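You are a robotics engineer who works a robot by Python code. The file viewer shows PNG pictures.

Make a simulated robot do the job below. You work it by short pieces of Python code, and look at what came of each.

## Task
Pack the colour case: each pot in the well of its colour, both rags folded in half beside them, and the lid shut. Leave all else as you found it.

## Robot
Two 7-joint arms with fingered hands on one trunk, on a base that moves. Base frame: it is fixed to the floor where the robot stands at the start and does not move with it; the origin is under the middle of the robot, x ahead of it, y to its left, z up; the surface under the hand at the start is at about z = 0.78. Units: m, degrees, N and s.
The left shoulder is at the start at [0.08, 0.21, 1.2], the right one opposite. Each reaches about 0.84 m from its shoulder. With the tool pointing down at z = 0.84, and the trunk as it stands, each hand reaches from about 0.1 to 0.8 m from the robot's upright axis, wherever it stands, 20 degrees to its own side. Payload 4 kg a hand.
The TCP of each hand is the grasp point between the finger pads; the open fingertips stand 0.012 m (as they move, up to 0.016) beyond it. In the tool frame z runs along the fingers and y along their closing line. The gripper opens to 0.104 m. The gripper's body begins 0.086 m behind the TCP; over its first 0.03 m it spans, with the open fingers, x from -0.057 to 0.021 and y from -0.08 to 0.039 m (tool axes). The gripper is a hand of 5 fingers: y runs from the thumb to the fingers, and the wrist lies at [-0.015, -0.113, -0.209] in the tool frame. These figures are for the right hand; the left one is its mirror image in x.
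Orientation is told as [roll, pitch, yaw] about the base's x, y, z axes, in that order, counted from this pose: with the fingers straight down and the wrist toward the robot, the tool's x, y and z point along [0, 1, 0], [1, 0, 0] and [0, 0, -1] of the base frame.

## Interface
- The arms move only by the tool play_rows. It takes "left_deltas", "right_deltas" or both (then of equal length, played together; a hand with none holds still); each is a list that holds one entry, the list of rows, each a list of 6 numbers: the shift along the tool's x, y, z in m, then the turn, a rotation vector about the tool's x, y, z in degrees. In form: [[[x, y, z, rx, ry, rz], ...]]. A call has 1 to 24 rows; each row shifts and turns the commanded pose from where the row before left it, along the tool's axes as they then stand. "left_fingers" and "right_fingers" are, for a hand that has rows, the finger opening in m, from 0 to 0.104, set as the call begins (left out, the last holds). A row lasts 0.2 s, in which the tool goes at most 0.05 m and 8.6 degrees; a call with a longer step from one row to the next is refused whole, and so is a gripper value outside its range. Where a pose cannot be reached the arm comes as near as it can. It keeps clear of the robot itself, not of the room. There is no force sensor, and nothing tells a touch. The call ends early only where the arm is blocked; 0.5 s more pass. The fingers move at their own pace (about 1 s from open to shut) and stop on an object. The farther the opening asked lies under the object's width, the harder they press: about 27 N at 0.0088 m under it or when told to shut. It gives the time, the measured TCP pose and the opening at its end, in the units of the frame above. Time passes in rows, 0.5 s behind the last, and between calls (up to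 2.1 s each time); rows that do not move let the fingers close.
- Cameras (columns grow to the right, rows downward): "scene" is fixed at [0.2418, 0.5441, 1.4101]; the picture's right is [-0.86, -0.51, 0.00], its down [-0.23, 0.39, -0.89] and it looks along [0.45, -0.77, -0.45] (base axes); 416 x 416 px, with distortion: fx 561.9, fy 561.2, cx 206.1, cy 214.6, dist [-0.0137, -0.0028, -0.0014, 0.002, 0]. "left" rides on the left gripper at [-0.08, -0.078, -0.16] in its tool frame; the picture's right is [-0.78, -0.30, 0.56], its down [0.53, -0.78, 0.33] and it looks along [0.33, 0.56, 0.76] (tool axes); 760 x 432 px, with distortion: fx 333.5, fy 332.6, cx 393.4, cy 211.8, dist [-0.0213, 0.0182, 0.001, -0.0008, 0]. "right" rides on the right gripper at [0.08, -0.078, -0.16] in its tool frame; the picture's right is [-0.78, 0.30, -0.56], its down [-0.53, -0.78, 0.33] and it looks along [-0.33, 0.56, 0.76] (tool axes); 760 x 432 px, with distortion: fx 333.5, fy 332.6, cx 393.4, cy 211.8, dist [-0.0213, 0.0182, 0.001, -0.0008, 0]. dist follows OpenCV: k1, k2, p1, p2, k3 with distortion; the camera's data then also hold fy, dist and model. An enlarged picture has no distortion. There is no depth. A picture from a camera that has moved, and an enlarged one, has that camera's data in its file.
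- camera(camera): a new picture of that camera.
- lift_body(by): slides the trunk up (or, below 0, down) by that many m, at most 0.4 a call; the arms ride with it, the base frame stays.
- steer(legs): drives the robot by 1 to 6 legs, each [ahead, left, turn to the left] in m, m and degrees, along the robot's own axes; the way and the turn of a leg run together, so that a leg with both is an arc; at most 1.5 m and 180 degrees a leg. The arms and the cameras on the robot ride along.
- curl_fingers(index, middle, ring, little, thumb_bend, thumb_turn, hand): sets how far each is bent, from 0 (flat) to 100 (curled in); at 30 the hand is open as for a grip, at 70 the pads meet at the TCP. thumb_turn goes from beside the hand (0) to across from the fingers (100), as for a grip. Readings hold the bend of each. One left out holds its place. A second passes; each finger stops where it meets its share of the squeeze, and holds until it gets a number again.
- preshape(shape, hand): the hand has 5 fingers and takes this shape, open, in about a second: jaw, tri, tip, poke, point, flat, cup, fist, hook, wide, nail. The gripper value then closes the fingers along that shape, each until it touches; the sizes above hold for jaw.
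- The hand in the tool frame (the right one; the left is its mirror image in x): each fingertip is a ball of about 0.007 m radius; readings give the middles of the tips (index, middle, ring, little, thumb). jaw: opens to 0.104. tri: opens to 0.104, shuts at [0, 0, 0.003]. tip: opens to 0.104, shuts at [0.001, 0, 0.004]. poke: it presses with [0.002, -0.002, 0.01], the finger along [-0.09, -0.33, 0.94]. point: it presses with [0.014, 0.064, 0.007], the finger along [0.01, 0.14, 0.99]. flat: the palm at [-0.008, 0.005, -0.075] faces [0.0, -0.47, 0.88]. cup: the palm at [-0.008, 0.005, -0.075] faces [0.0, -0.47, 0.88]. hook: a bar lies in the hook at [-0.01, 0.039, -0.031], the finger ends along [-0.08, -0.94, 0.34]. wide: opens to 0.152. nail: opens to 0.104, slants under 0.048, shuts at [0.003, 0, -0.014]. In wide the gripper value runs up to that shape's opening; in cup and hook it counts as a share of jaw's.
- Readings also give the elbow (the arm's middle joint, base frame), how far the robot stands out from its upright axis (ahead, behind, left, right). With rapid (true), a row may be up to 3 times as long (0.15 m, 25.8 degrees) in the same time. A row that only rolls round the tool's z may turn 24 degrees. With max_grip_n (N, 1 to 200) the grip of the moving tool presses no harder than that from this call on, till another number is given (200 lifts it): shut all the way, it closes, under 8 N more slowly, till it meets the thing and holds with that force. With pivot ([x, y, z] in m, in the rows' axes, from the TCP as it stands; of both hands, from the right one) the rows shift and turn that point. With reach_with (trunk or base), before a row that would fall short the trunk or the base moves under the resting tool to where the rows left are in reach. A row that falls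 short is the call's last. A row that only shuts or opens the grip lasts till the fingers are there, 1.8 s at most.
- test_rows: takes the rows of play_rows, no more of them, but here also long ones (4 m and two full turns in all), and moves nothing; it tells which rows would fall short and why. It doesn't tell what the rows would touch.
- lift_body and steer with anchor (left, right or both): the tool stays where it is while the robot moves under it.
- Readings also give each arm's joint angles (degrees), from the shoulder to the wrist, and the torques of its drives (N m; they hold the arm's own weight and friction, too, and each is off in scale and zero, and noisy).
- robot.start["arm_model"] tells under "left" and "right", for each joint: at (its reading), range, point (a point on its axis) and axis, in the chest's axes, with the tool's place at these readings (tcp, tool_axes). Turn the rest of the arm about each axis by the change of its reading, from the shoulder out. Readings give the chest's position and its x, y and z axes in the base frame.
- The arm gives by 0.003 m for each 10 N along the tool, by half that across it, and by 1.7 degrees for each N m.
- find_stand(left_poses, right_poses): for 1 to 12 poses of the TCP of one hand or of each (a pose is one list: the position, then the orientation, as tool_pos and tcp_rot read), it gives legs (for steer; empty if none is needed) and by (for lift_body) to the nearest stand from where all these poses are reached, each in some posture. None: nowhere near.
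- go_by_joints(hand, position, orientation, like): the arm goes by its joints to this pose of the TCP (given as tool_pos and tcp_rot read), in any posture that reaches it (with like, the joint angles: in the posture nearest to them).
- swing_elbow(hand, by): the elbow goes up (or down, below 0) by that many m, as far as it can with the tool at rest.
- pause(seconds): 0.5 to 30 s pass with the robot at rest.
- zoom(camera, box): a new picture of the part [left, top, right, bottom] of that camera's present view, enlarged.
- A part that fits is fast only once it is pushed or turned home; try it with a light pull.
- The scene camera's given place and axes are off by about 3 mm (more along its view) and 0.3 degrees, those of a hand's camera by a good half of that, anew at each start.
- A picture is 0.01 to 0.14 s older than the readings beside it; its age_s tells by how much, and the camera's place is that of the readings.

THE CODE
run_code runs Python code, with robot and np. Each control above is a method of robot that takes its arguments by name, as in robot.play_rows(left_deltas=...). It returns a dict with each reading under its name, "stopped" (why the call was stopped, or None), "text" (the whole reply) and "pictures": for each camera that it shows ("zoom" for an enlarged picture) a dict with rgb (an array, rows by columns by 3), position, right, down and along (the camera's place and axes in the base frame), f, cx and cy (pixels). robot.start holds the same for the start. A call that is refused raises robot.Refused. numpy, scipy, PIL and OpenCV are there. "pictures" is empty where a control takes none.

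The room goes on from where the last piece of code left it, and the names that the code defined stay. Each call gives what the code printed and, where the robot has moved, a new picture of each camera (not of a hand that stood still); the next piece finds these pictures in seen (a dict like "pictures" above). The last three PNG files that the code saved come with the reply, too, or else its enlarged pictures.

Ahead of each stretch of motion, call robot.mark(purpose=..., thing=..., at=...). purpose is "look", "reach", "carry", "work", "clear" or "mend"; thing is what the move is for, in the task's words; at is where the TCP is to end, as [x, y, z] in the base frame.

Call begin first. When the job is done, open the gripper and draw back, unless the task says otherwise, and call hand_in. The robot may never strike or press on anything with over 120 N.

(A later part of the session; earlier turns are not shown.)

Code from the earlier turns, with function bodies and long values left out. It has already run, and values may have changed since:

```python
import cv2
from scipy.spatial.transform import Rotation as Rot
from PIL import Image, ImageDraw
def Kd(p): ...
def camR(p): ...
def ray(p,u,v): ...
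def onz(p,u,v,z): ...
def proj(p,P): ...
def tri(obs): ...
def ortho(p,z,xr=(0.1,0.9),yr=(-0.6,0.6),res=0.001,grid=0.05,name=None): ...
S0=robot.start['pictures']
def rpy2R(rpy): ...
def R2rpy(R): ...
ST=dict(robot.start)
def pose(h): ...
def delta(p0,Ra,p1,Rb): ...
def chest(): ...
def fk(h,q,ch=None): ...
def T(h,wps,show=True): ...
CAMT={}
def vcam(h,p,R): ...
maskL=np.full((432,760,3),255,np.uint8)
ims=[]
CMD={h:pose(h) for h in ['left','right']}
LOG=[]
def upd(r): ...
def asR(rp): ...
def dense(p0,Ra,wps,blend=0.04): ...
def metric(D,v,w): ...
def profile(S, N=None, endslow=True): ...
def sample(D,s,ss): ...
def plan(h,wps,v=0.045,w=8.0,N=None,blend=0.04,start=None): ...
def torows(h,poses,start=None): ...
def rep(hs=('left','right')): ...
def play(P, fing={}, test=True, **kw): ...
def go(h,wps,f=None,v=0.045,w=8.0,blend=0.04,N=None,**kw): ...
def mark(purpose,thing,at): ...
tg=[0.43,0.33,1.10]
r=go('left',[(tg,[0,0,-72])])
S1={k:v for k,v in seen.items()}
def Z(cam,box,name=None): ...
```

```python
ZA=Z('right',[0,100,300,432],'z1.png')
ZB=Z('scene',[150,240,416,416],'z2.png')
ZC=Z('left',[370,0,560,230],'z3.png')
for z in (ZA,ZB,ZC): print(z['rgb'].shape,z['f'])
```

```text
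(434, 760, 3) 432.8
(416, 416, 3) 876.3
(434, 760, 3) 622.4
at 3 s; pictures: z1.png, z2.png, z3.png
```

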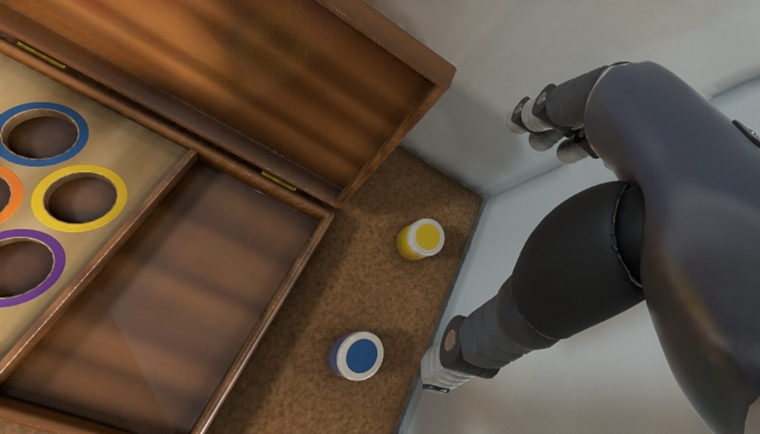

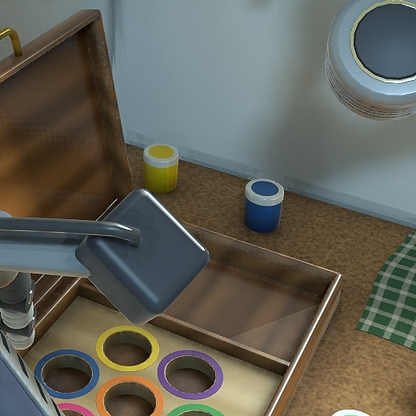

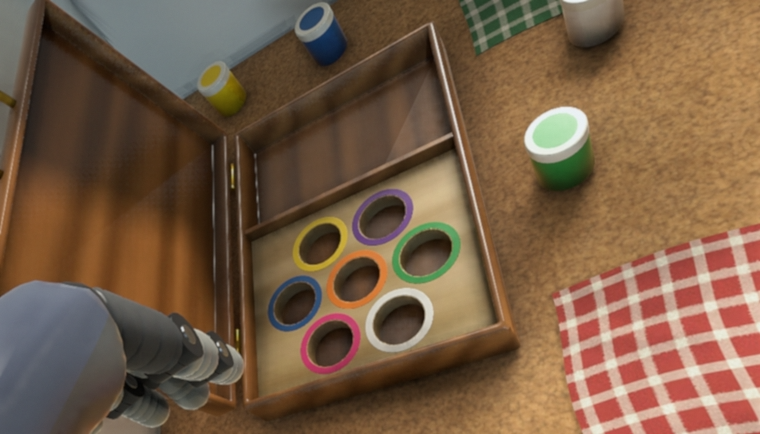

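```python
from scipy.optimize import least_squares
from scipy import ndimage as ndi
def edge_pts(p,c,z,r0,r1,n=48):
    # strongest colour edge along radial lines between r0 and r1 around centre c on the plane z
    img=cv2.cvtColor(p['rgb'],cv2.COLOR_RGB2LAB).astype(np.float32); out=[]
    rr=np.linspace(r0,r1,60)
    for a in np.linspace(0,2*np.pi,n,endpoint=False):
        P=np.stack([c[0]+rr*np.cos(a),c[1]+rr*np.sin(a),np.full(rr.size,z)],1); uv=proj(p,P)
        if uv.min()<1 or uv[:,0].max()>img.shape[1]-2 or uv[:,1].max()>img.shape[0]-2: continue
        v=np.stack([ndi.map_coordinates(img[...,k],[uv[:,1],uv[:,0]],order=1) for k in range(3)],1)
        g=np.linalg.norm(ndi.gaussian_filter1d(v,2,axis=0,order=1),axis=1); j=np.argmax(g[3:-3])+3
        out.append(uv[j])
    return np.array(out)
def fitcirc(p,uv,z):
    P=np.array([onz(p,u,v,z) for u,v in uv])[:,:2]
    f=lambda x:np.linalg.norm(P-x[:2],axis=1)-x[2]
    c=P.mean(0); r=least_squares(f,[c[0],c[1],np.linalg.norm(P-c,axis=1).mean()],loss='cauchy',f_scale=0.0005)
    return r.x,np.median(np.abs(r.fun))
print('yellow well',tri([(ZA,80,199),(ZB,128,349),(ZC,320,243)]))
print('blue well',tri([(ZA,41,134),(ZB,67,375),(ZC,296,303)]))
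print('blue pot top',tri([(ZA,361,355),(ZB,265,188),(ZC,312,17)]))
print('yellow pot top',tri([(ZA,428,235),(ZB,161,152),(ZC,211,76)]))
print('orange pot top',tri([(S0['left'],483.5,261),(S1['left'],385.5,270)]))
print('case near right top',tri([(ZB,339,275),(ZC,431,24)]))
print('lid top right',tri([(ZA,456,68),(ZB,100,10)]))
for nm,pp in [('A',ZA),('B',ZB),('C',ZC),('L0',S0['left'])]:
    ortho(pp,0.805,xr=(0.35,0.68),yr=(-0.25,0.2),res=0.0007,name=None)
Image.fromarray(np.vstack([np.hstack([ortho(pp,0.805,xr=(0.35,0.68),yr=(-0.25,0.2),res=0.0007) for pp in pr]) for pr in [(ZA,ZB),(ZC,S0['left'])]])).save('o.png')
```

```text
yellow well (array([ 0.52713851, -0.01783118,  0.80607701]), [0.0015066154720056485, 0.0006941541915701157, 0.002177569647866864])
blue well (array([0.56034357, 0.03897507, 0.80509007]), [0.0005393242563690353, 0.000618389785507335, 0.001156180097318261])
blue pot top (array([ 0.49692097, -0.29965088,  0.83570563]), [0.00014747124961386878, 0.000857662555653631, 0.0007187408544093559])
yellow pot top (array([ 0.63846722, -0.3126081 ,  0.83407559]), [0.0004820998036854503, 0.0012316897086554197, 0.0007912832305404155])
orange pot top (array([0.62244102, 0.23905837, 0.83641715]), [0.0006526143984829491, 0.0006526143984830821])
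case near right top (array([ 0.38374621, -0.22466042,  0.80701714]), [0.00025006422590005104, 0.00025006422589978633])
lid top right (array([ 0.67184547, -0.20537618,  1.06222918]), [0.007411783693251324, 0.0074117836932515585])
at 3 s; pictures: o.png
```

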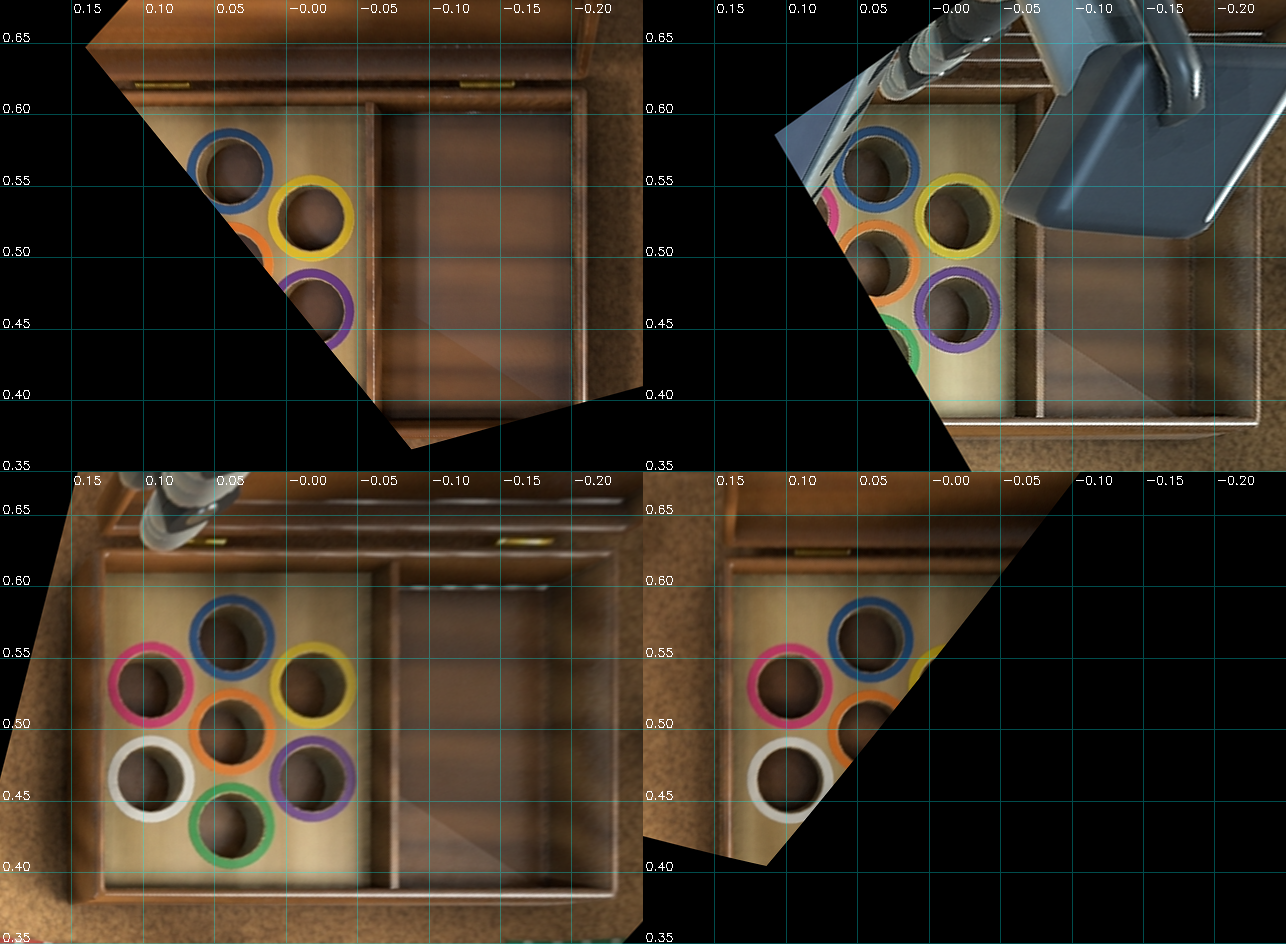

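```python
W0={'orange':(0.497,0.039),'blue':(0.563,0.039),'green':(0.432,0.039),'yellow':(0.53,-0.018),'purple':(0.464,-0.018),'pink':(0.53,0.096),'white':(0.464,0.096)}
views={'R0':ZA,'L0':S0['left'],'L1':ZC,'sc':ZB}
for z in (0.802,0.805):
  print('z',z)
  for nm,c in W0.items():
    o=[]
    for vn,p in views.items():
        uv=edge_pts(p,c,z,0.0255,0.0335)
        if len(uv)>30:
            x,e=fitcirc(p,uv,z); o.append(f'{vn} {x.round(4)} {e*1000:.2f}')
    print(nm,' | '.join(o))
ZP=Z('left',[520,20,610,110],'z1.png')
ZQ=Z('right',[230,250,370,410],'z2.png')
ZS=Z('scene',[230,240,345,325],'z3.png')
```

```text
z 0.802
orange L1 [0.497  0.0401 0.0273] 1.20
blue R0 [0.5609 0.0406 0.0303] 0.10 | L0 [0.5635 0.0402 0.0302] 0.10 | L1 [0.5654 0.0358 0.0301] 0.16 | sc [0.5631 0.039  0.0271] 1.05
green L1 [0.4315 0.0397 0.027 ] 0.65
yellow R0 [ 0.5278 -0.0168  0.0304] 0.11 | L1 [ 0.5306 -0.0179  0.0268] 0.54 | sc [ 0.5301 -0.0186  0.0267] 0.90
purple L1 [ 0.4663 -0.0211  0.0303] 0.15 | sc [ 0.4638 -0.0181  0.0268] 0.70
pink L0 [0.5306 0.0972 0.0303] 0.08 | L1 [0.5324 0.093  0.0303] 0.19
white L0 [0.4644 0.0968 0.0305] 0.08 | L1 [0.4641 0.0961 0.0268] 0.67
z 0.805
orange L1 [0.4983 0.0382 0.0303] 0.30 | sc [0.4977 0.0404 0.0274] 0.47
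blue R0 [0.5603 0.0394 0.0302] 0.10 | L0 [0.5629 0.0411 0.03  ] 0.11 | L1 [0.5641 0.0378 0.0301] 0.16 | sc [0.5617 0.0369 0.0303] 0.18
green L1 [0.4327 0.0383 0.0303] 0.12
yellow R0 [ 0.5274 -0.0175  0.0302] 0.09 | L1 [ 0.531  -0.0192  0.0303] 0.14 | sc [ 0.5288 -0.0201  0.03  ] 0.16
purple L1 [ 0.4656 -0.0187  0.0302] 0.10 | sc [ 0.4633 -0.0197  0.0303] 0.16
pink L0 [0.5302 0.0976 0.0301] 0.10 | L1 [0.5312 0.0948 0.0302] 0.12
white L0 [0.4645 0.0972 0.0302] 0.09 | L1 [0.4654 0.0945 0.0303] 0.12
at 3 s; pictures: z1.png, z2.png, z3.png
```

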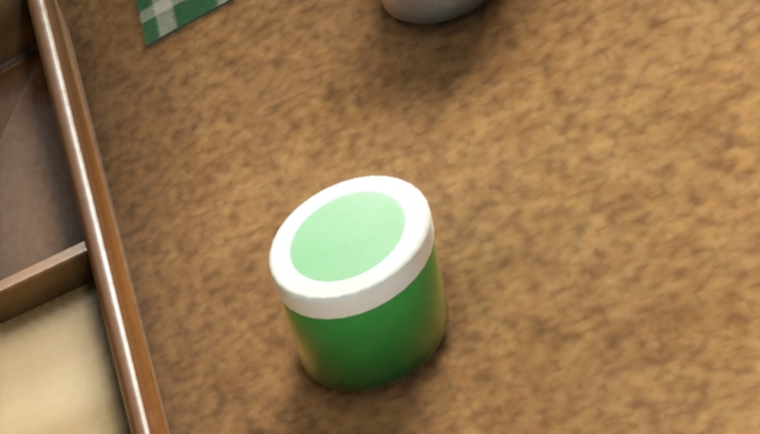

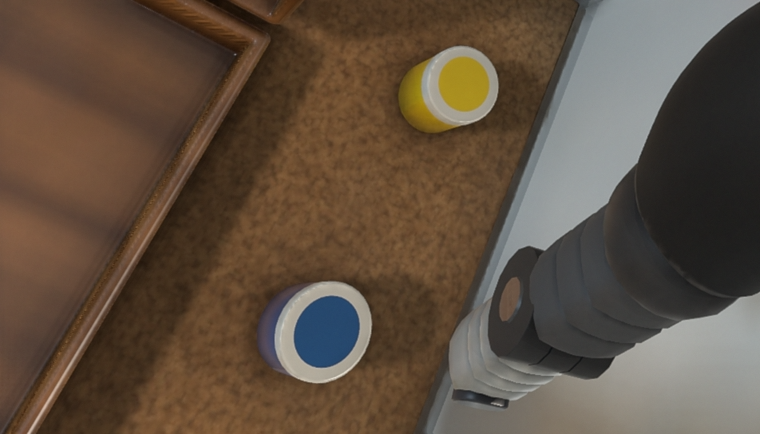

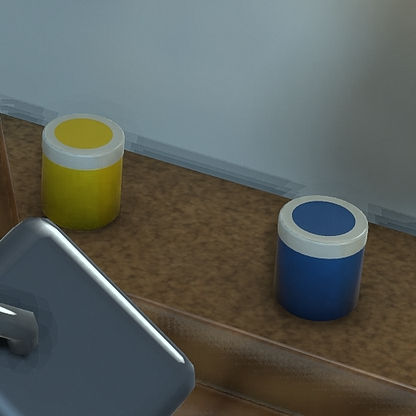

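```python
def circ(c,z,r,n=72):
    a=np.linspace(0,2*np.pi,n); return np.stack([c[0]+r*np.cos(a),c[1]+r*np.sin(a),np.full(n,z)],1)
def overlay(p,curves,name=None,sc=2,crop=None):
    im=cv2.resize(p['rgb'],None,fx=sc,fy=sc,interpolation=cv2.INTER_CUBIC)
    cols=[(255,0,0),(0,255,255),(255,0,255),(0,255,0),(255,255,0)]
    for i,C in enumerate(curves):
        uv=(proj(p,C)+0.5)*sc-0.5
        if uv.min()<-5000: continue
        cv2.polylines(im,[np.round(uv*16).astype(np.int32)],False,cols[i%5],1,cv2.LINE_AA,4)
    if crop: im=im[crop[1]*sc:crop[3]*sc,crop[0]*sc:crop[2]*sc]
    if name: Image.fromarray(im).save(name)
    return im
PT={}
for nm,p,c in [('green',ZP,onz(ZP,348,236,0.835)),('blue',ZQ,onz(ZQ,327,331,0.835)),('yellow',ZQ,onz(ZQ,463,83,0.835)),('blue_s',ZS,onz(ZS,323,217,0.835)),('yellow_s',ZS,onz(ZS,83,133,0.835)),('orange',S0['left'],onz(S0['left'],483.5,261,0.835)),('orange1',S1['left'],onz(S1['left'],385.5,270,0.835))]:
    uv=edge_pts(p,c,0.835,0.011,0.0195); x,e=fitcirc(p,uv,0.835); PT[nm]=x; print(nm,x.round(4),round(e*1000,2))
c=PT['green']; overlay(ZP,[circ(c,0.835,c[2]),circ(c,0.833,0.022),circ(c,0.824,0.022),circ(c,0.781,0.021)],'z1.png',crop=(200,130,520,420),sc=3)
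c=PT['blue_s']; overlay(ZS,[circ(c,0.835,c[2]),circ(c,0.833,0.022),circ(c,0.824,0.022),circ(c,0.781,0.021)],'z2.png',crop=(250,170,400,340),sc=5)
ZW=Z('right',[0,170,140,300])
for nm in ['blue','yellow']:
    uv=edge_pts(ZW,W0[nm],0.804,0.0265,0.0345); x,e=fitcirc(ZW,uv,0.804); 
    uv=edge_pts(ZW,x,0.804,0.019,0.027); y,e2=fitcirc(ZW,uv,0.804); print(nm,x.round(4),y.round(4),e2)
overlay(ZW,[circ(x,0.804,0.0232)],'z3.png')
```

```text
green [ 0.3133 -0.0027  0.0157] 0.03
blue [ 0.4968 -0.3008  0.0157] 0.04
yellow [ 0.6369 -0.3127  0.0156] 0.04
blue_s [ 0.4967 -0.3002  0.0157] 0.06
yellow_s [ 0.6372 -0.3126  0.0158] 0.06
orange [0.6233 0.239  0.0153] 0.12
orange1 [0.624  0.2373 0.0153] 0.18
blue [0.5603 0.0394 0.0303] [0.5606 0.0397 0.0235] 0.00011231336950515841
yellow [ 0.5274 -0.0175  0.0303] [ 0.5275 -0.0176  0.0231] 0.00012262193645668808
at 3 s; pictures: z1.png, z2.png, z3.png
```

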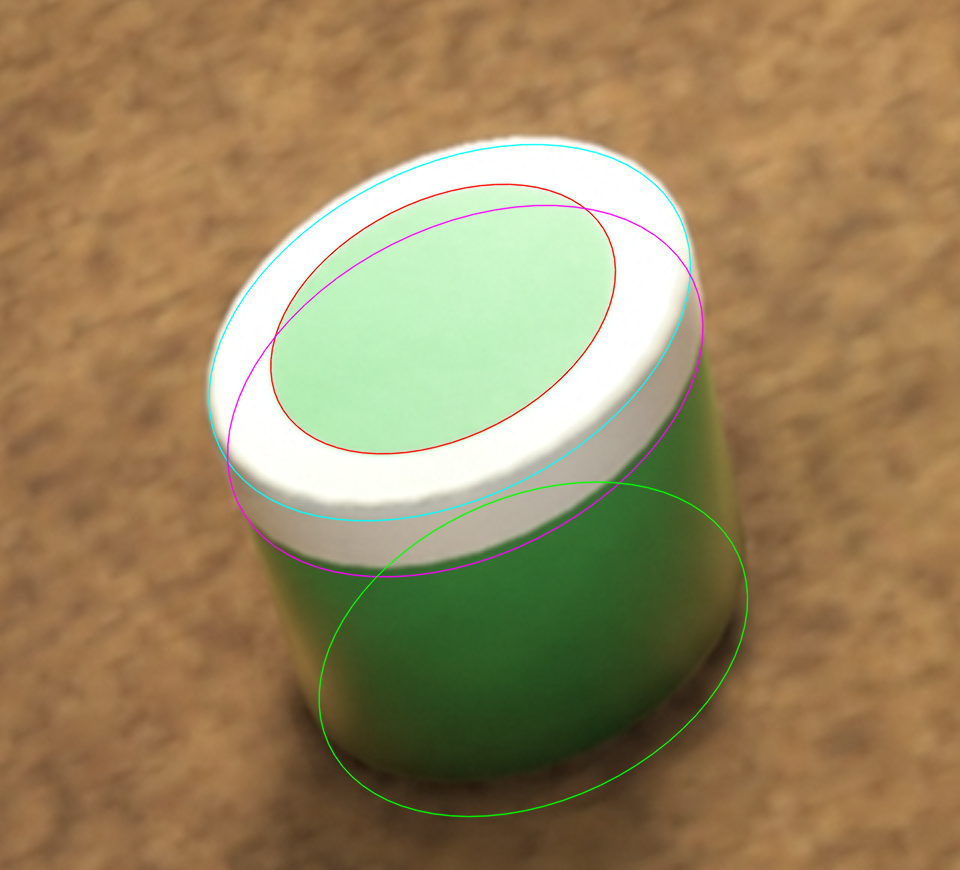

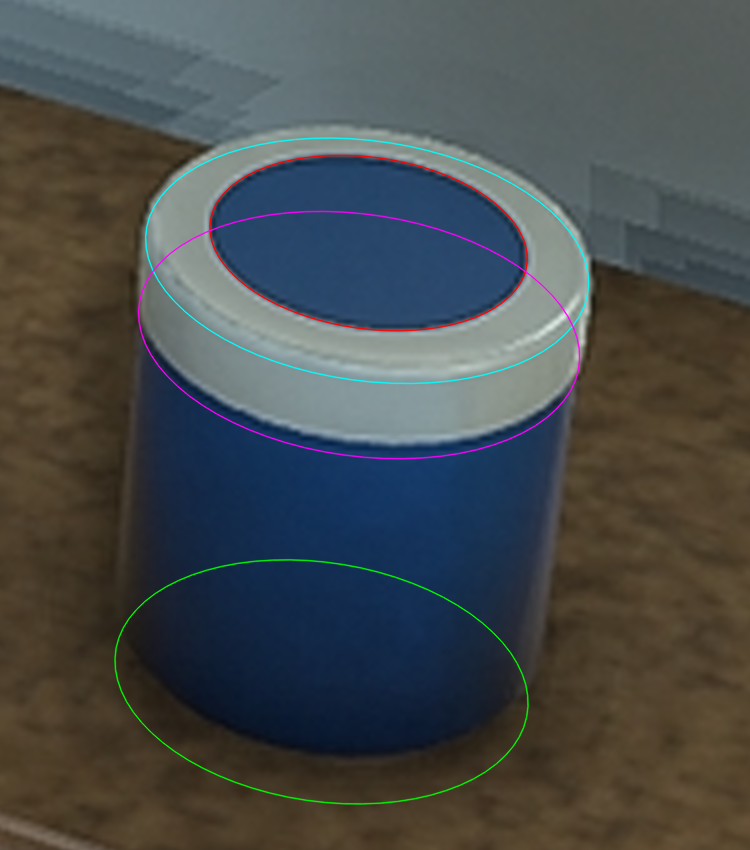

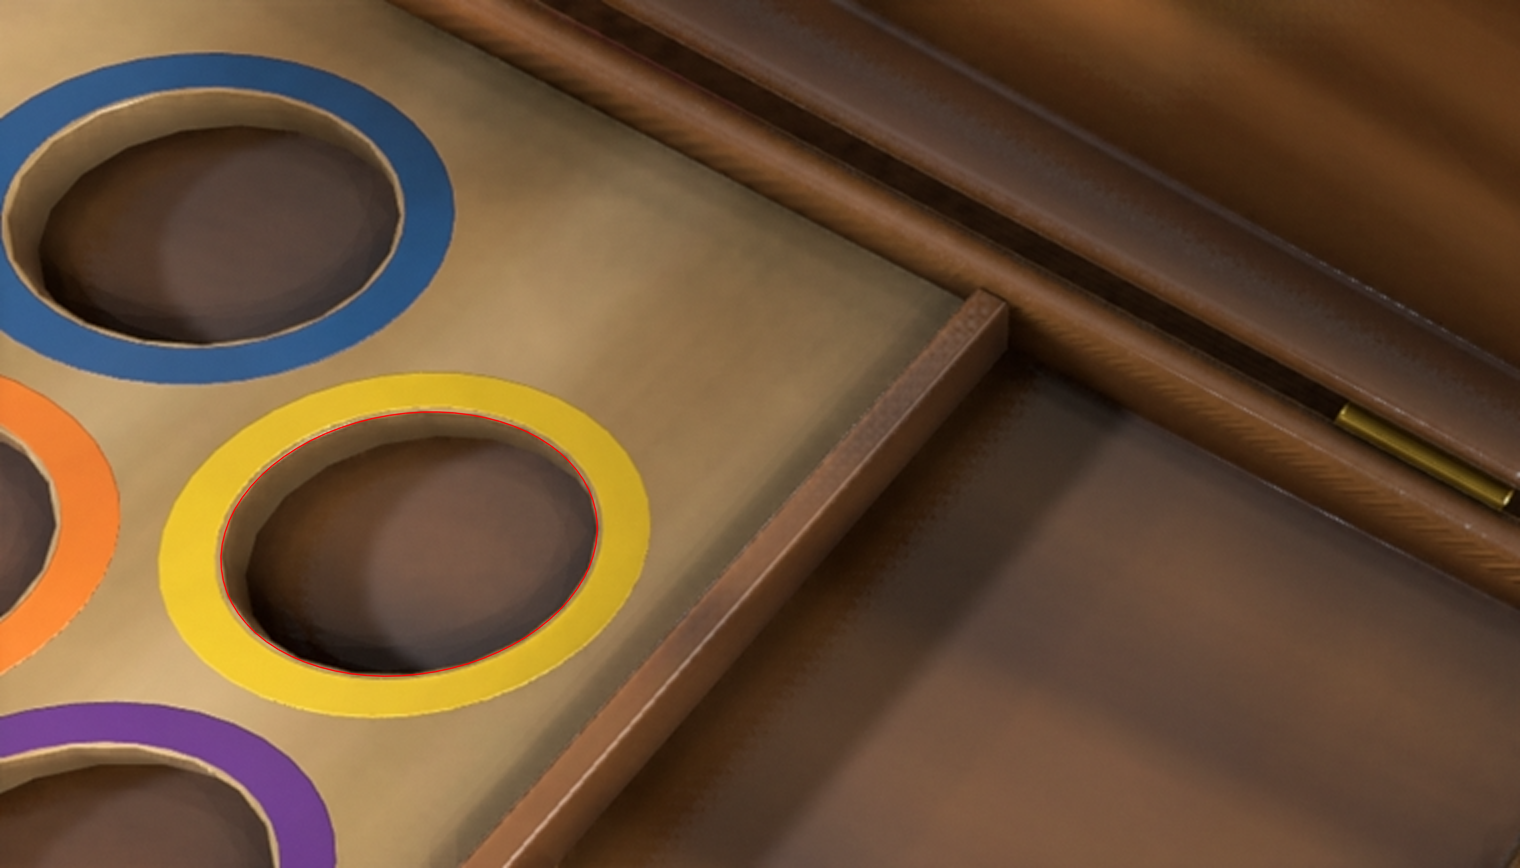

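```python
WELL={'orange':(0.4975,0.039),'blue':(0.5625,0.039),'green':(0.432,0.039),'yellow':(0.5298,-0.018),'purple':(0.4645,-0.018),'pink':(0.5303,0.096),'white':(0.4648,0.096)}
mark('reach','orange pot',[0.623,0.239,0.826])
r=upd(robot.preshape(shape='tri',hand='left'))
print(ST['left_fingertips'],ST['left_bend'],ST['left_width'])
r=go('left',[([0.59,0.25,0.96],[0,0,-20],0.08),([0.623,0.239,0.885],[0,0,-15])],f=0.075)
print(ST['left_fingertips'],ST['left_bend'],ST['left_width'])
```

```text
[[-0.0083, 0.0577, 0.0027], [0.0084, 0.0596, 0.0039], [0.0256, -0.0083, -0.0497], [0.0359, -0.009, -0.0553], [-0.0004, -0.0594, 0.0024]] [31.0, 30.0, 92.0, 92.0, 30.0, 97.0] 0.1022
left pos [0.6216 0.2381 0.887 ] rpy [-0.2, -0.3, -15.0] w 0.0758 err [-0.0014 -0.0009  0.002 ] elbow [0.2413, 0.389, 1.0172] q [43.5, 54.8, -62.8, 75.6, 45.9, -65.2, 3.7]
[[-0.0093, 0.0451, 0.0039], [0.0089, 0.0455, 0.0046], [0.0253, -0.0065, -0.0551], [0.0376, -0.0085, -0.0627], [-0.0001, -0.0455, 0.0028]] [41.0, 41.0, 95.0, 96.0, 41.0, 99.0] 0.0758
at 7 s; pictures: scene, left
```

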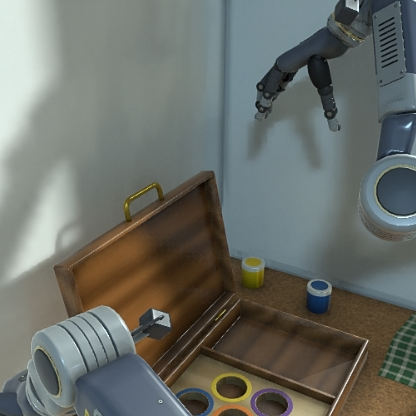

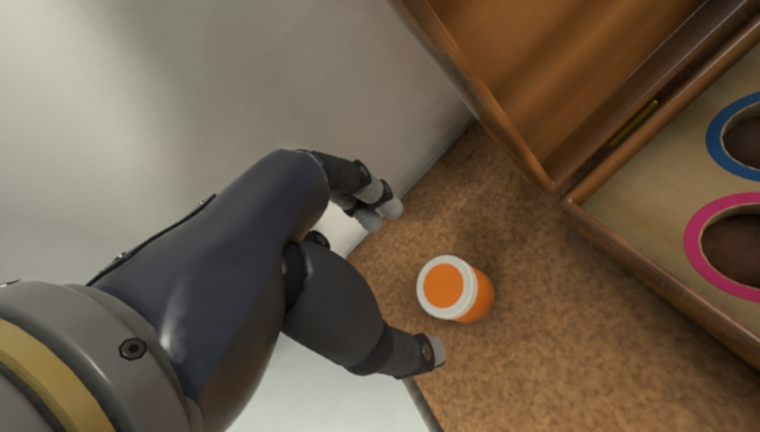

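```python
def zoomat(cam,P,half=60,name=None,ref=None):
    p=ref if ref is not None else robot.camera(camera=cam)['pictures'][cam]
    u,v=proj(p,P)[0]; H,Wd=p['rgb'].shape[:2]
    hw=half*Wd/H
    u=np.clip(u,hw,Wd-hw); v=np.clip(v,half,H-half)
    return Z(cam,[u-hw,v-half,u+hw,v+half],name)
def fit3(p,uv,z0,Rknown):
    z=z0
    for _ in range(4):
        x,e=fitcirc(p,uv,z); h=p['position'][2]-z; z=p['position'][2]-h*Rknown/x[2]
    x,e=fitcirc(p,uv,z); return np.array([x[0],x[1],z]),e
def label(p,c,z=0.835):
    for _ in range(2):
        uv=edge_pts(p,c,z,0.0115,0.0195); x,e=fitcirc(p,uv,z); c=x[:2]
    return x,e,uv
zz=zoomat('left',[0.623,0.239,0.82],55)
x,e,uv=label(zz,(0.623,0.239)); print(x,e, fit3(zz,uv,0.835,0.0157))
u0=proj(S0['left'],[[*PT['orange'][:2],0.835]])[0];u1=proj(S1['left'],[[*PT['orange1'][:2],0.835]])[0];u2=proj(zz,[[*x[:2],0.835]])[0]
print(tri([(S0['left'],*u0),(S1['left'],*u1),(zz,*u2)]))
overlay(zz,[circ(x,0.835,x[2]),circ(x,0.834,0.0222),circ(x,0.826,0.0222),circ(x,0.787,0.021)],'z1.png')
```

```text
[0.62420357 0.23747878 0.01556993] 2.291960106318852e-06 (array([0.62502064, 0.2379339 , 0.83321889]), np.float64(2.309088598237072e-06))
(array([0.62305834, 0.23782232, 0.83654109]), [0.0008622500626407942, 8.383130176753905e-05, 0.0008641723488608208])
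at 7 s; pictures: z1.png
```

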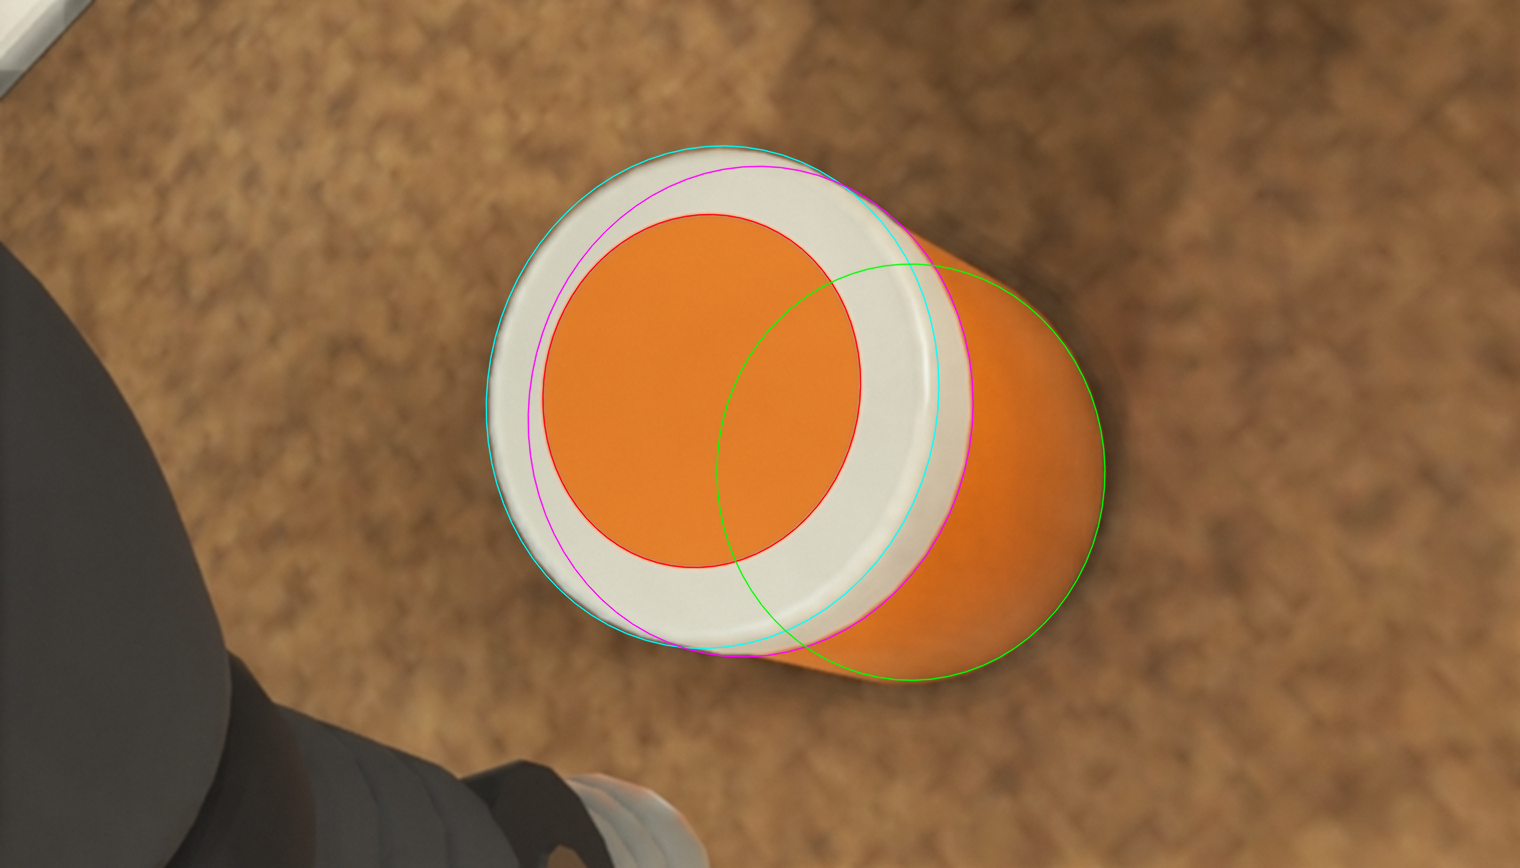

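```python
def err(h): return pose(h)[0]-CMD[h][0]
def grip(h,f,n=1,**kw):
    r=upd(robot.play_rows(**{h+'_deltas':[[[0.0]*6]*n],h+'_fingers':float(f)},**kw)); LOG.append(r['text'])
    print('grip',h,ST[h+'_width'],ST[h+'_fingertips'],ST[h+'_bend'],r['stopped']); return r
go('left',[(np.array([0.624,0.2375,0.824])-err('left'),[0,0,-15])],v=0.03)
grip('left',0.0,max_grip_n=14); rep(['left'])
```

```text
left pos [0.6242 0.239  0.8236] rpy [-0.2, -0.3, -15.1] w 0.0758 err [-0.0012  0.0006  0.0016] elbow [0.2289, 0.3733, 1.0009] q [43.0, 49.5, -65.4, 69.2, 43.7, -56.3, 0.5]
grip left 0.0369 [[-0.0092, 0.0251, 0.0039], [0.0084, 0.0243, 0.0045], [0.0249, -0.0069, -0.0568], [0.0361, -0.0079, -0.0645], [0.0006, -0.0285, 0.0029]] [56.0, 57.0, 96.0, 97.0, 55.0, 100.0] None
left pos [0.6239 0.2394 0.8237] rpy [-0.2, -0.3, -15.0] w 0.0369 err [-0.0015  0.001   0.0017] elbow [0.2279, 0.3757, 0.9985] q [43.1, 49.5, -65.5, 69.3, 43.7, -56.3, 0.5]
at 10 s; pictures: scene, left
```

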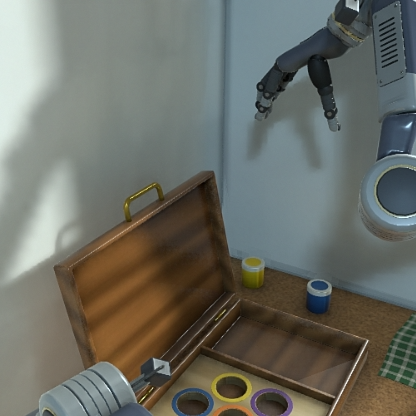

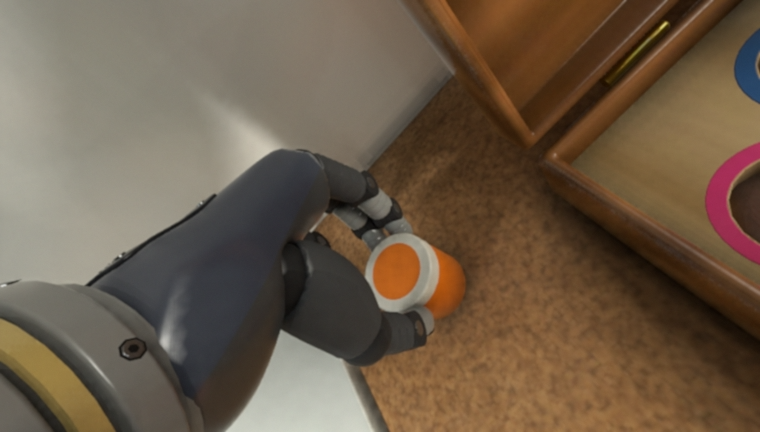

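```python
mark('carry','orange pot',[0.4975,0.039,0.83])
go('left',[([0.615,0.235,0.88],[0,0,-15],0.03),([0.55,0.17,0.895],[0,0,-22],0.06),([0.4985,0.039,0.888],[0,0,-30],0.025),([0.4985,0.039,0.856],[0,0,-30])])
zz=zoomat('left',[0.4975,0.039,0.83],80,'z1.png')
```

```text
left pos [0.4973 0.0379 0.8586] rpy [-0.1, 0.1, -29.9] w 0.0352 err [-0.0012 -0.0011  0.0026] elbow [0.2356, 0.3389, 0.9769] q [34.1, 42.8, -75.9, 98.0, 29.8, -70.7, 21.6]
at 13 s; pictures: scene, left, z1.png
```

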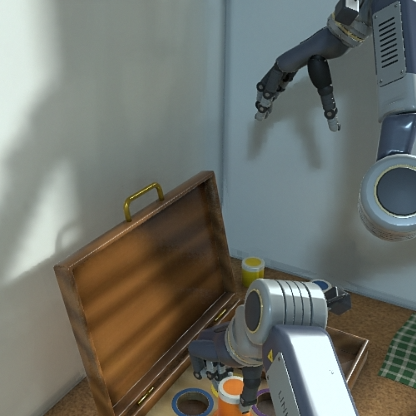

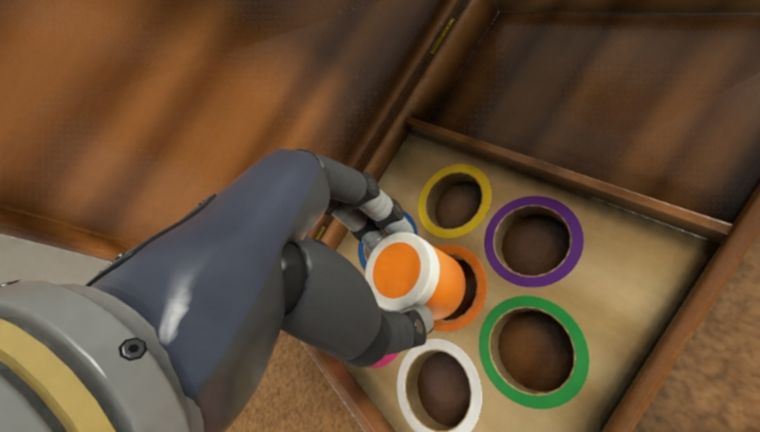

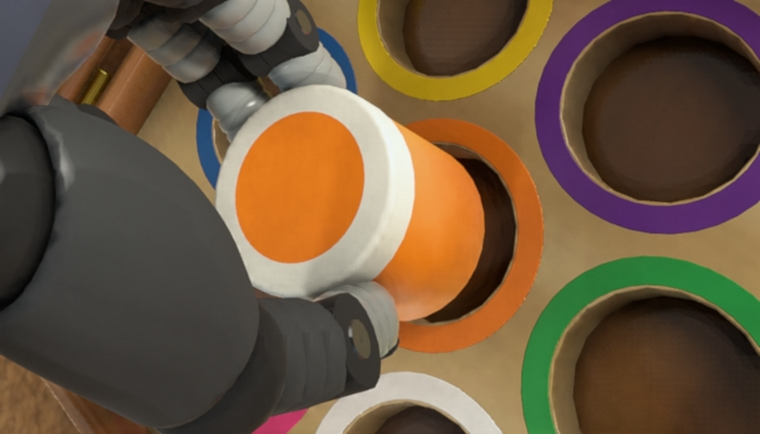

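```python
RL=0.0156; RR=0.0302
def fit5(p,uv,c0,Rk):
    O=np.array(p['position']); D=np.array([ray(p,u,v)[1] for u,v in uv])
    def f(x):
        n=np.array([x[3],x[4],1.]); n/=np.linalg.norm(n)
        t=((x[:3]-O)@n)/(D@n); P=O+D*t[:,None]
        return np.linalg.norm(P-x[:3],axis=1)-Rk
    r=least_squares(f,[*c0,0,0],loss='cauchy',f_scale=0.0002,x_scale=[.001,.001,.001,.01,.01]); 
    return r.x,np.median(np.abs(r.fun))
HEX={k:np.array(v) for k,v in {'orange':(0,0),'blue':(0.0656,0),'green':(-0.0656,0),'yellow':(0.0328,-0.0568),'purple':(-0.0328,-0.0568),'pink':(0.0328,0.0568),'white':(-0.0328,0.0568)}.items()}
def fitwells(p,names,c0=(0.4975,0.039,0.804)):
    O=np.array(p['position']); Ds=[];Hs=[]
    for nm in names:
        uv=edge_pts(p,np.array(c0[:2])+HEX[nm],c0[2],0.0268,0.0345)
        for u,v in uv: Ds.append(ray(p,u,v)[1]); Hs.append(HEX[nm])
    D=np.array(Ds);H=np.array(Hs)
    def f(x):
        P=O+D*((x[2]-O[2])/D[:,2])[:,None]; c,s=np.cos(x[3]),np.sin(x[3])
        return np.linalg.norm(P[:,:2]-x[:2]-H@np.array([[c,s],[-s,c]]),axis=1)-RR
    r=least_squares(f,[*c0,0],loss='cauchy',f_scale=0.0003,x_scale=[.001,.001,.001,.01])
    return r.x,np.median(np.abs(r.fun))
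def potinhand(h,zz):
    p,R=pose(h); c=p+np.array([0,0,0.011])
    uv=edge_pts(zz,c,c[2],0.0105,0.0205); x,e=fitcirc(zz,uv,c[2])
    uv=edge_pts(zz,x,c[2],x[2]-0.003,x[2]+0.003,72)
    x5,e5=fit5(zz,uv,[x[0],x[1],c[2]],RL); n=np.array([x5[3],x5[4],1]); n/=np.linalg.norm(n)
    return x5[:3],n,e5
def potcurves(c,n):
    a=np.cross(n,[0,1,0]); a/=np.linalg.norm(a); b=np.cross(n,a); t=np.linspace(0,2*np.pi,72)
    return [c-n*d+r*(np.outer(np.cos(t),a)+np.outer(np.sin(t),b)) for d,r in [(0,RL),(0.009,0.0222),(0.048,0.021)]]
def align(h,nm,names):
    full=robot.camera(camera=h)['pictures'][h]
    zz=zoomat(h,pose(h)[0]+[0,0,-0.005],75,ref=full)
    c,n,e=potinhand(h,zz); w,e2=fitwells(full,names)
    cs,sn=np.cos(w[3]),np.sin(w[3]); wc=w[:2]+HEX[nm]@np.array([[cs,sn],[-sn,cs]])
    bot=c-n*0.05
    print('top',c.round(4),'tilt deg',np.degrees(n[:2]).round(2),e,'in tool',(pose(h)[1].T@(c-pose(h)[0])).round(4)); print('wells',w.round(4),e2,'well',wc.round(4),'bottom',bot.round(4),'shift',(wc-bot[:2]).round(4))
    overlay(zz,potcurves(c,n)+[circ(wc,w[2],RR),circ(wc,w[2],0.0232)],'z1.png')
    return c,n,wc,bot
c,n,wc,bot=align('left','orange',['yellow','purple','green','white'])
```

```text
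top [0.4924 0.0371 0.8774] tilt deg [-10.78  -3.59] 0.00017818789917749874 in tool [-0.0032 -0.0039 -0.0188]
wells [ 4.980e-01  3.790e-02  8.037e-01 -8.000e-04] 0.00010377454296031999 well [0.498  0.0379] bottom [0.5018 0.0402 0.8284] shift [-0.0038 -0.0023]
at 13 s; pictures: z1.png
```

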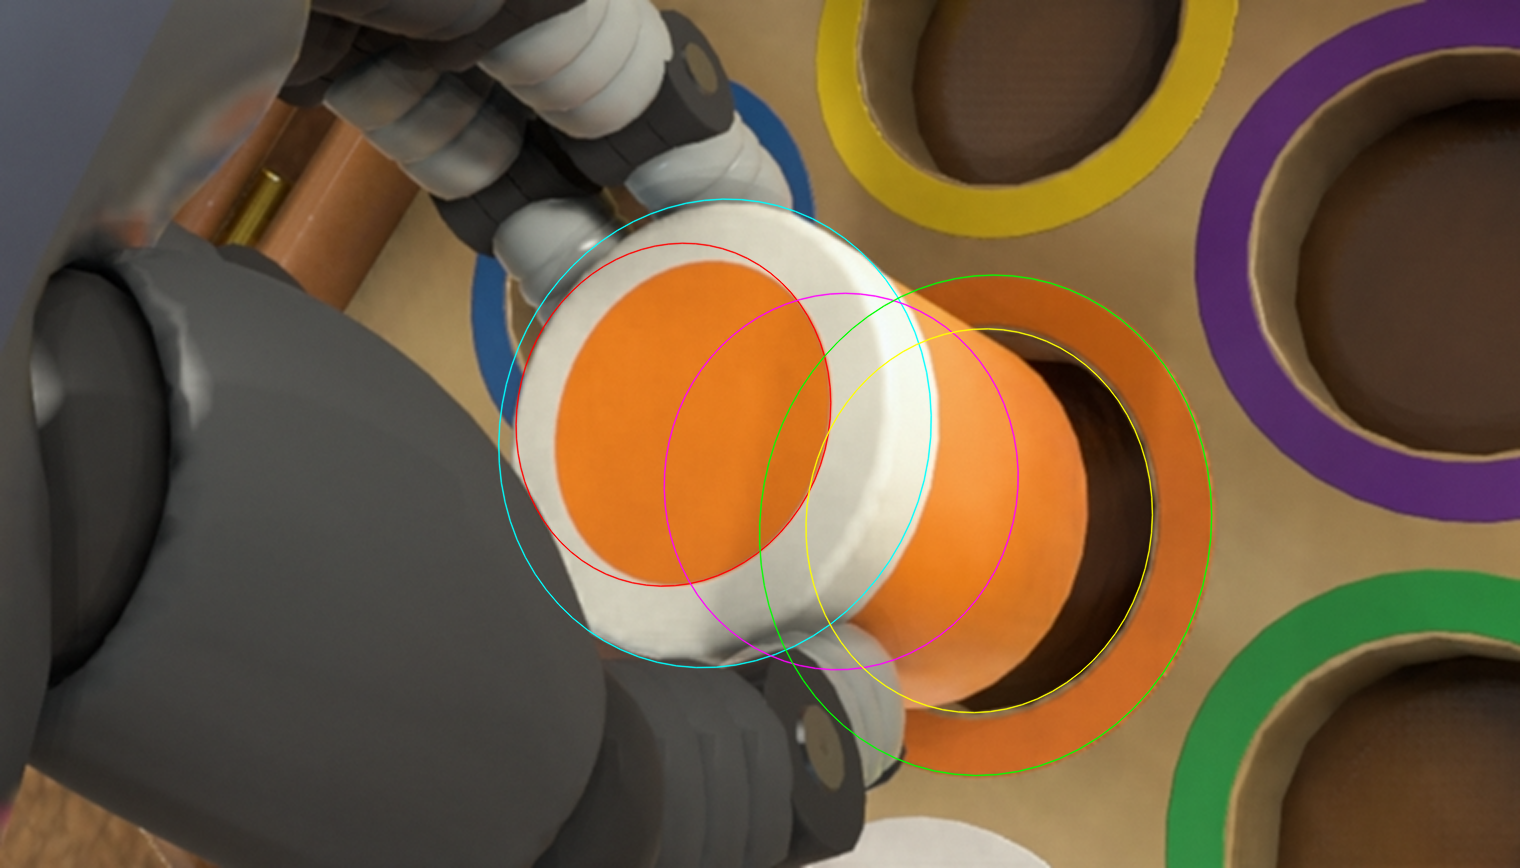

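```python
def label_pts(p,c,z,n=72,r0=0.006,r1=0.024):
    img=cv2.GaussianBlur(cv2.cvtColor(p['rgb'],cv2.COLOR_RGB2LAB).astype(np.float32),(0,0),1.0); out=[]
    rr=np.linspace(r0,r1,120)
    for a in np.linspace(0,2*np.pi,n,endpoint=False):
        P=np.stack([c[0]+rr*np.cos(a),c[1]+rr*np.sin(a),np.full(rr.size,z)],1); uv=proj(p,P)
        if uv.min()<1 or uv[:,0].max()>img.shape[1]-2 or uv[:,1].max()>img.shape[0]-2: continue
        v=np.stack([ndi.map_coordinates(img[...,k],[uv[:,1],uv[:,0]],order=1) for k in range(3)],1)
        g=np.linalg.norm(ndi.gaussian_filter1d(v,1.5,axis=0,order=1),axis=1)
        th=max(0.9,0.2*g.max())
        js=[j for j in range(2,118) if g[j]>th and g[j]>=g[j-1] and g[j]>=g[j+1]]
        if js: out.append(uv[js[0]])
    return np.array(out)
def potinhand(h,zz):
    p,R=pose(h); c=p+np.array([0,0,0.011]); x=c
    for _ in range(2):
        uv=label_pts(zz,x,c[2]); x,e=fitcirc(zz,uv,c[2])
    x5,e5=fit5(zz,uv,[x[0],x[1],c[2]],RL); n=np.array([x5[3],x5[4],1]); n/=np.linalg.norm(n)
    return x5[:3],n,e5
c,n,wc,bot=align('left','orange',['yellow','purple','green','white'])
```

```text
top [0.4954 0.038  0.8699] tilt deg [ 0.55 -1.6 ] 4.004661868321855e-05 in tool [-0.0009 -0.0017 -0.0113]
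wells [ 4.980e-01  3.790e-02  8.037e-01 -7.000e-04] 0.00010422387906590044 well [0.498  0.0379] bottom [0.4949 0.0394 0.8199] shift [ 0.0031 -0.0015]
at 13 s; pictures: z1.png
```

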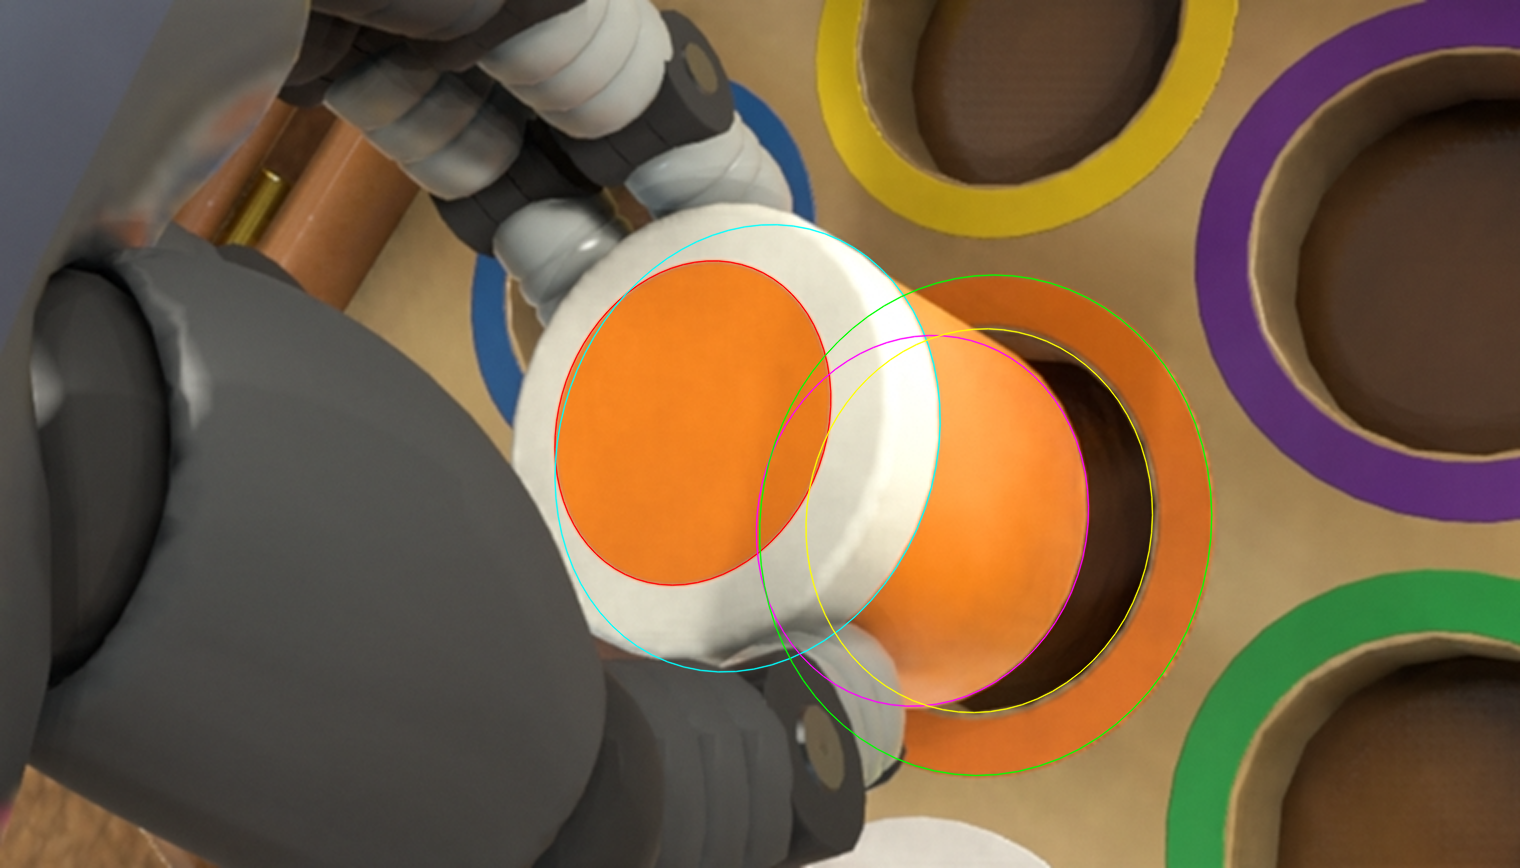

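```python
full=robot.camera(camera='left')['pictures']['left']
zg=zoomat('left',[0.4324,0.038,0.80],65,ref=full)
cg=(0.4324,0.038)
overlay(zg,[circ(cg,0.8037,0.0232),circ(cg,0.792,0.0232),circ(cg,0.788,0.0232),circ(cg,0.784,0.0232)],'z1.png')
# table height from the corners of the green rag / red rag
print('green rag corner',tri([(ZB,358,328),(ZC,474,54)]))
print('table far right corner',onz(ZA,486,199,0.78),onz(ZA,486,199,0.785))
```

```text
green rag corner (array([ 0.35741185, -0.23801392,  0.7361668 ]), [0.00035599702161031015, 0.00035599702161058847])
table far right corner [ 0.75001282 -0.38925803  0.78      ] [ 0.74734709 -0.38710732  0.785     ]
at 13 s; pictures: z1.png
```

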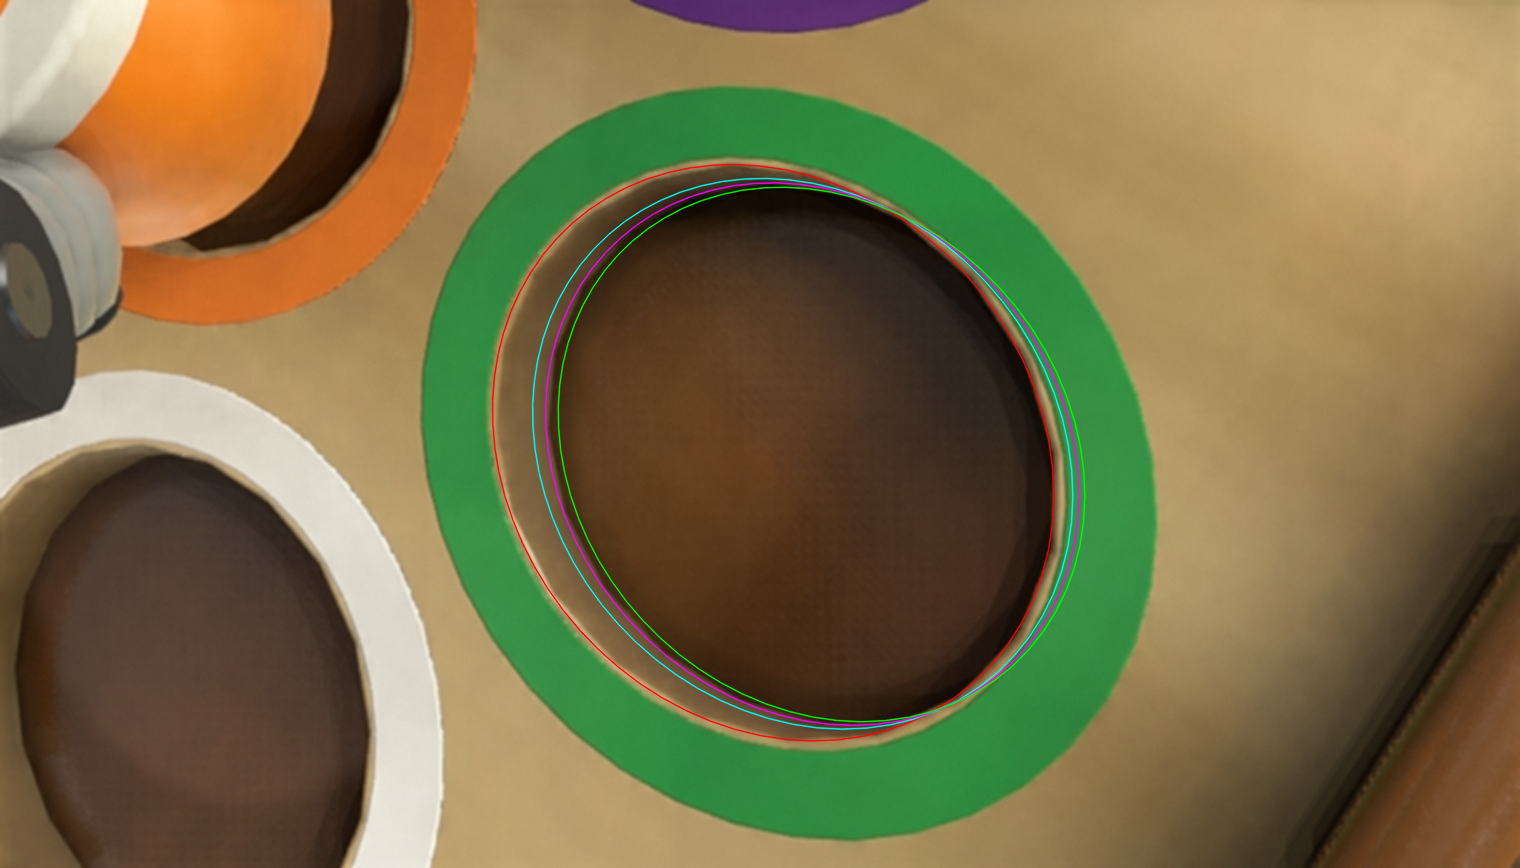

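```python
def lower(h,wc,c,bot,ztop=0.8405):
    p,R=CMD[h]; mid=(c+bot*2)/3; sh=np.r_[wc-mid[:2],0]
    dz=ztop-c[2]
    go(h,[(p+sh+[0,0,-0.006],R,0.003),(p+sh+[0,0,dz],R)],v=0.009)
lower('left',wc,c,bot)
c,n,wc,bot=align('left','orange',['yellow','purple','green','white'])
print(ST['left_joint torques'])
```

```text
left pos [0.5013 0.0383 0.8289] rpy [-0.1, 0.0, -29.9] w 0.0352 err [-0.0002  0.0004  0.0023] elbow [0.2246, 0.3363, 0.9683] q [35.2, 40.2, -78.6, 94.4, 27.6, -65.6, 20.5]
top [0.4995 0.0368 0.8387] tilt deg [ 0.43 -0.89] 1.8235672788960954e-05 in tool [-0.0022 -0.0008 -0.0098]
wells [ 0.4994  0.0372  0.8026 -0.0014] 0.00012851098333899885 well [0.4994 0.0372] bottom [0.4991 0.0376 0.7887] shift [ 0.0003 -0.0004]
[-0.39, 11.16, 5.15, 5.61, -0.2, 0.45, 0.04]
at 14 s; pictures: scene, left, z1.png
```

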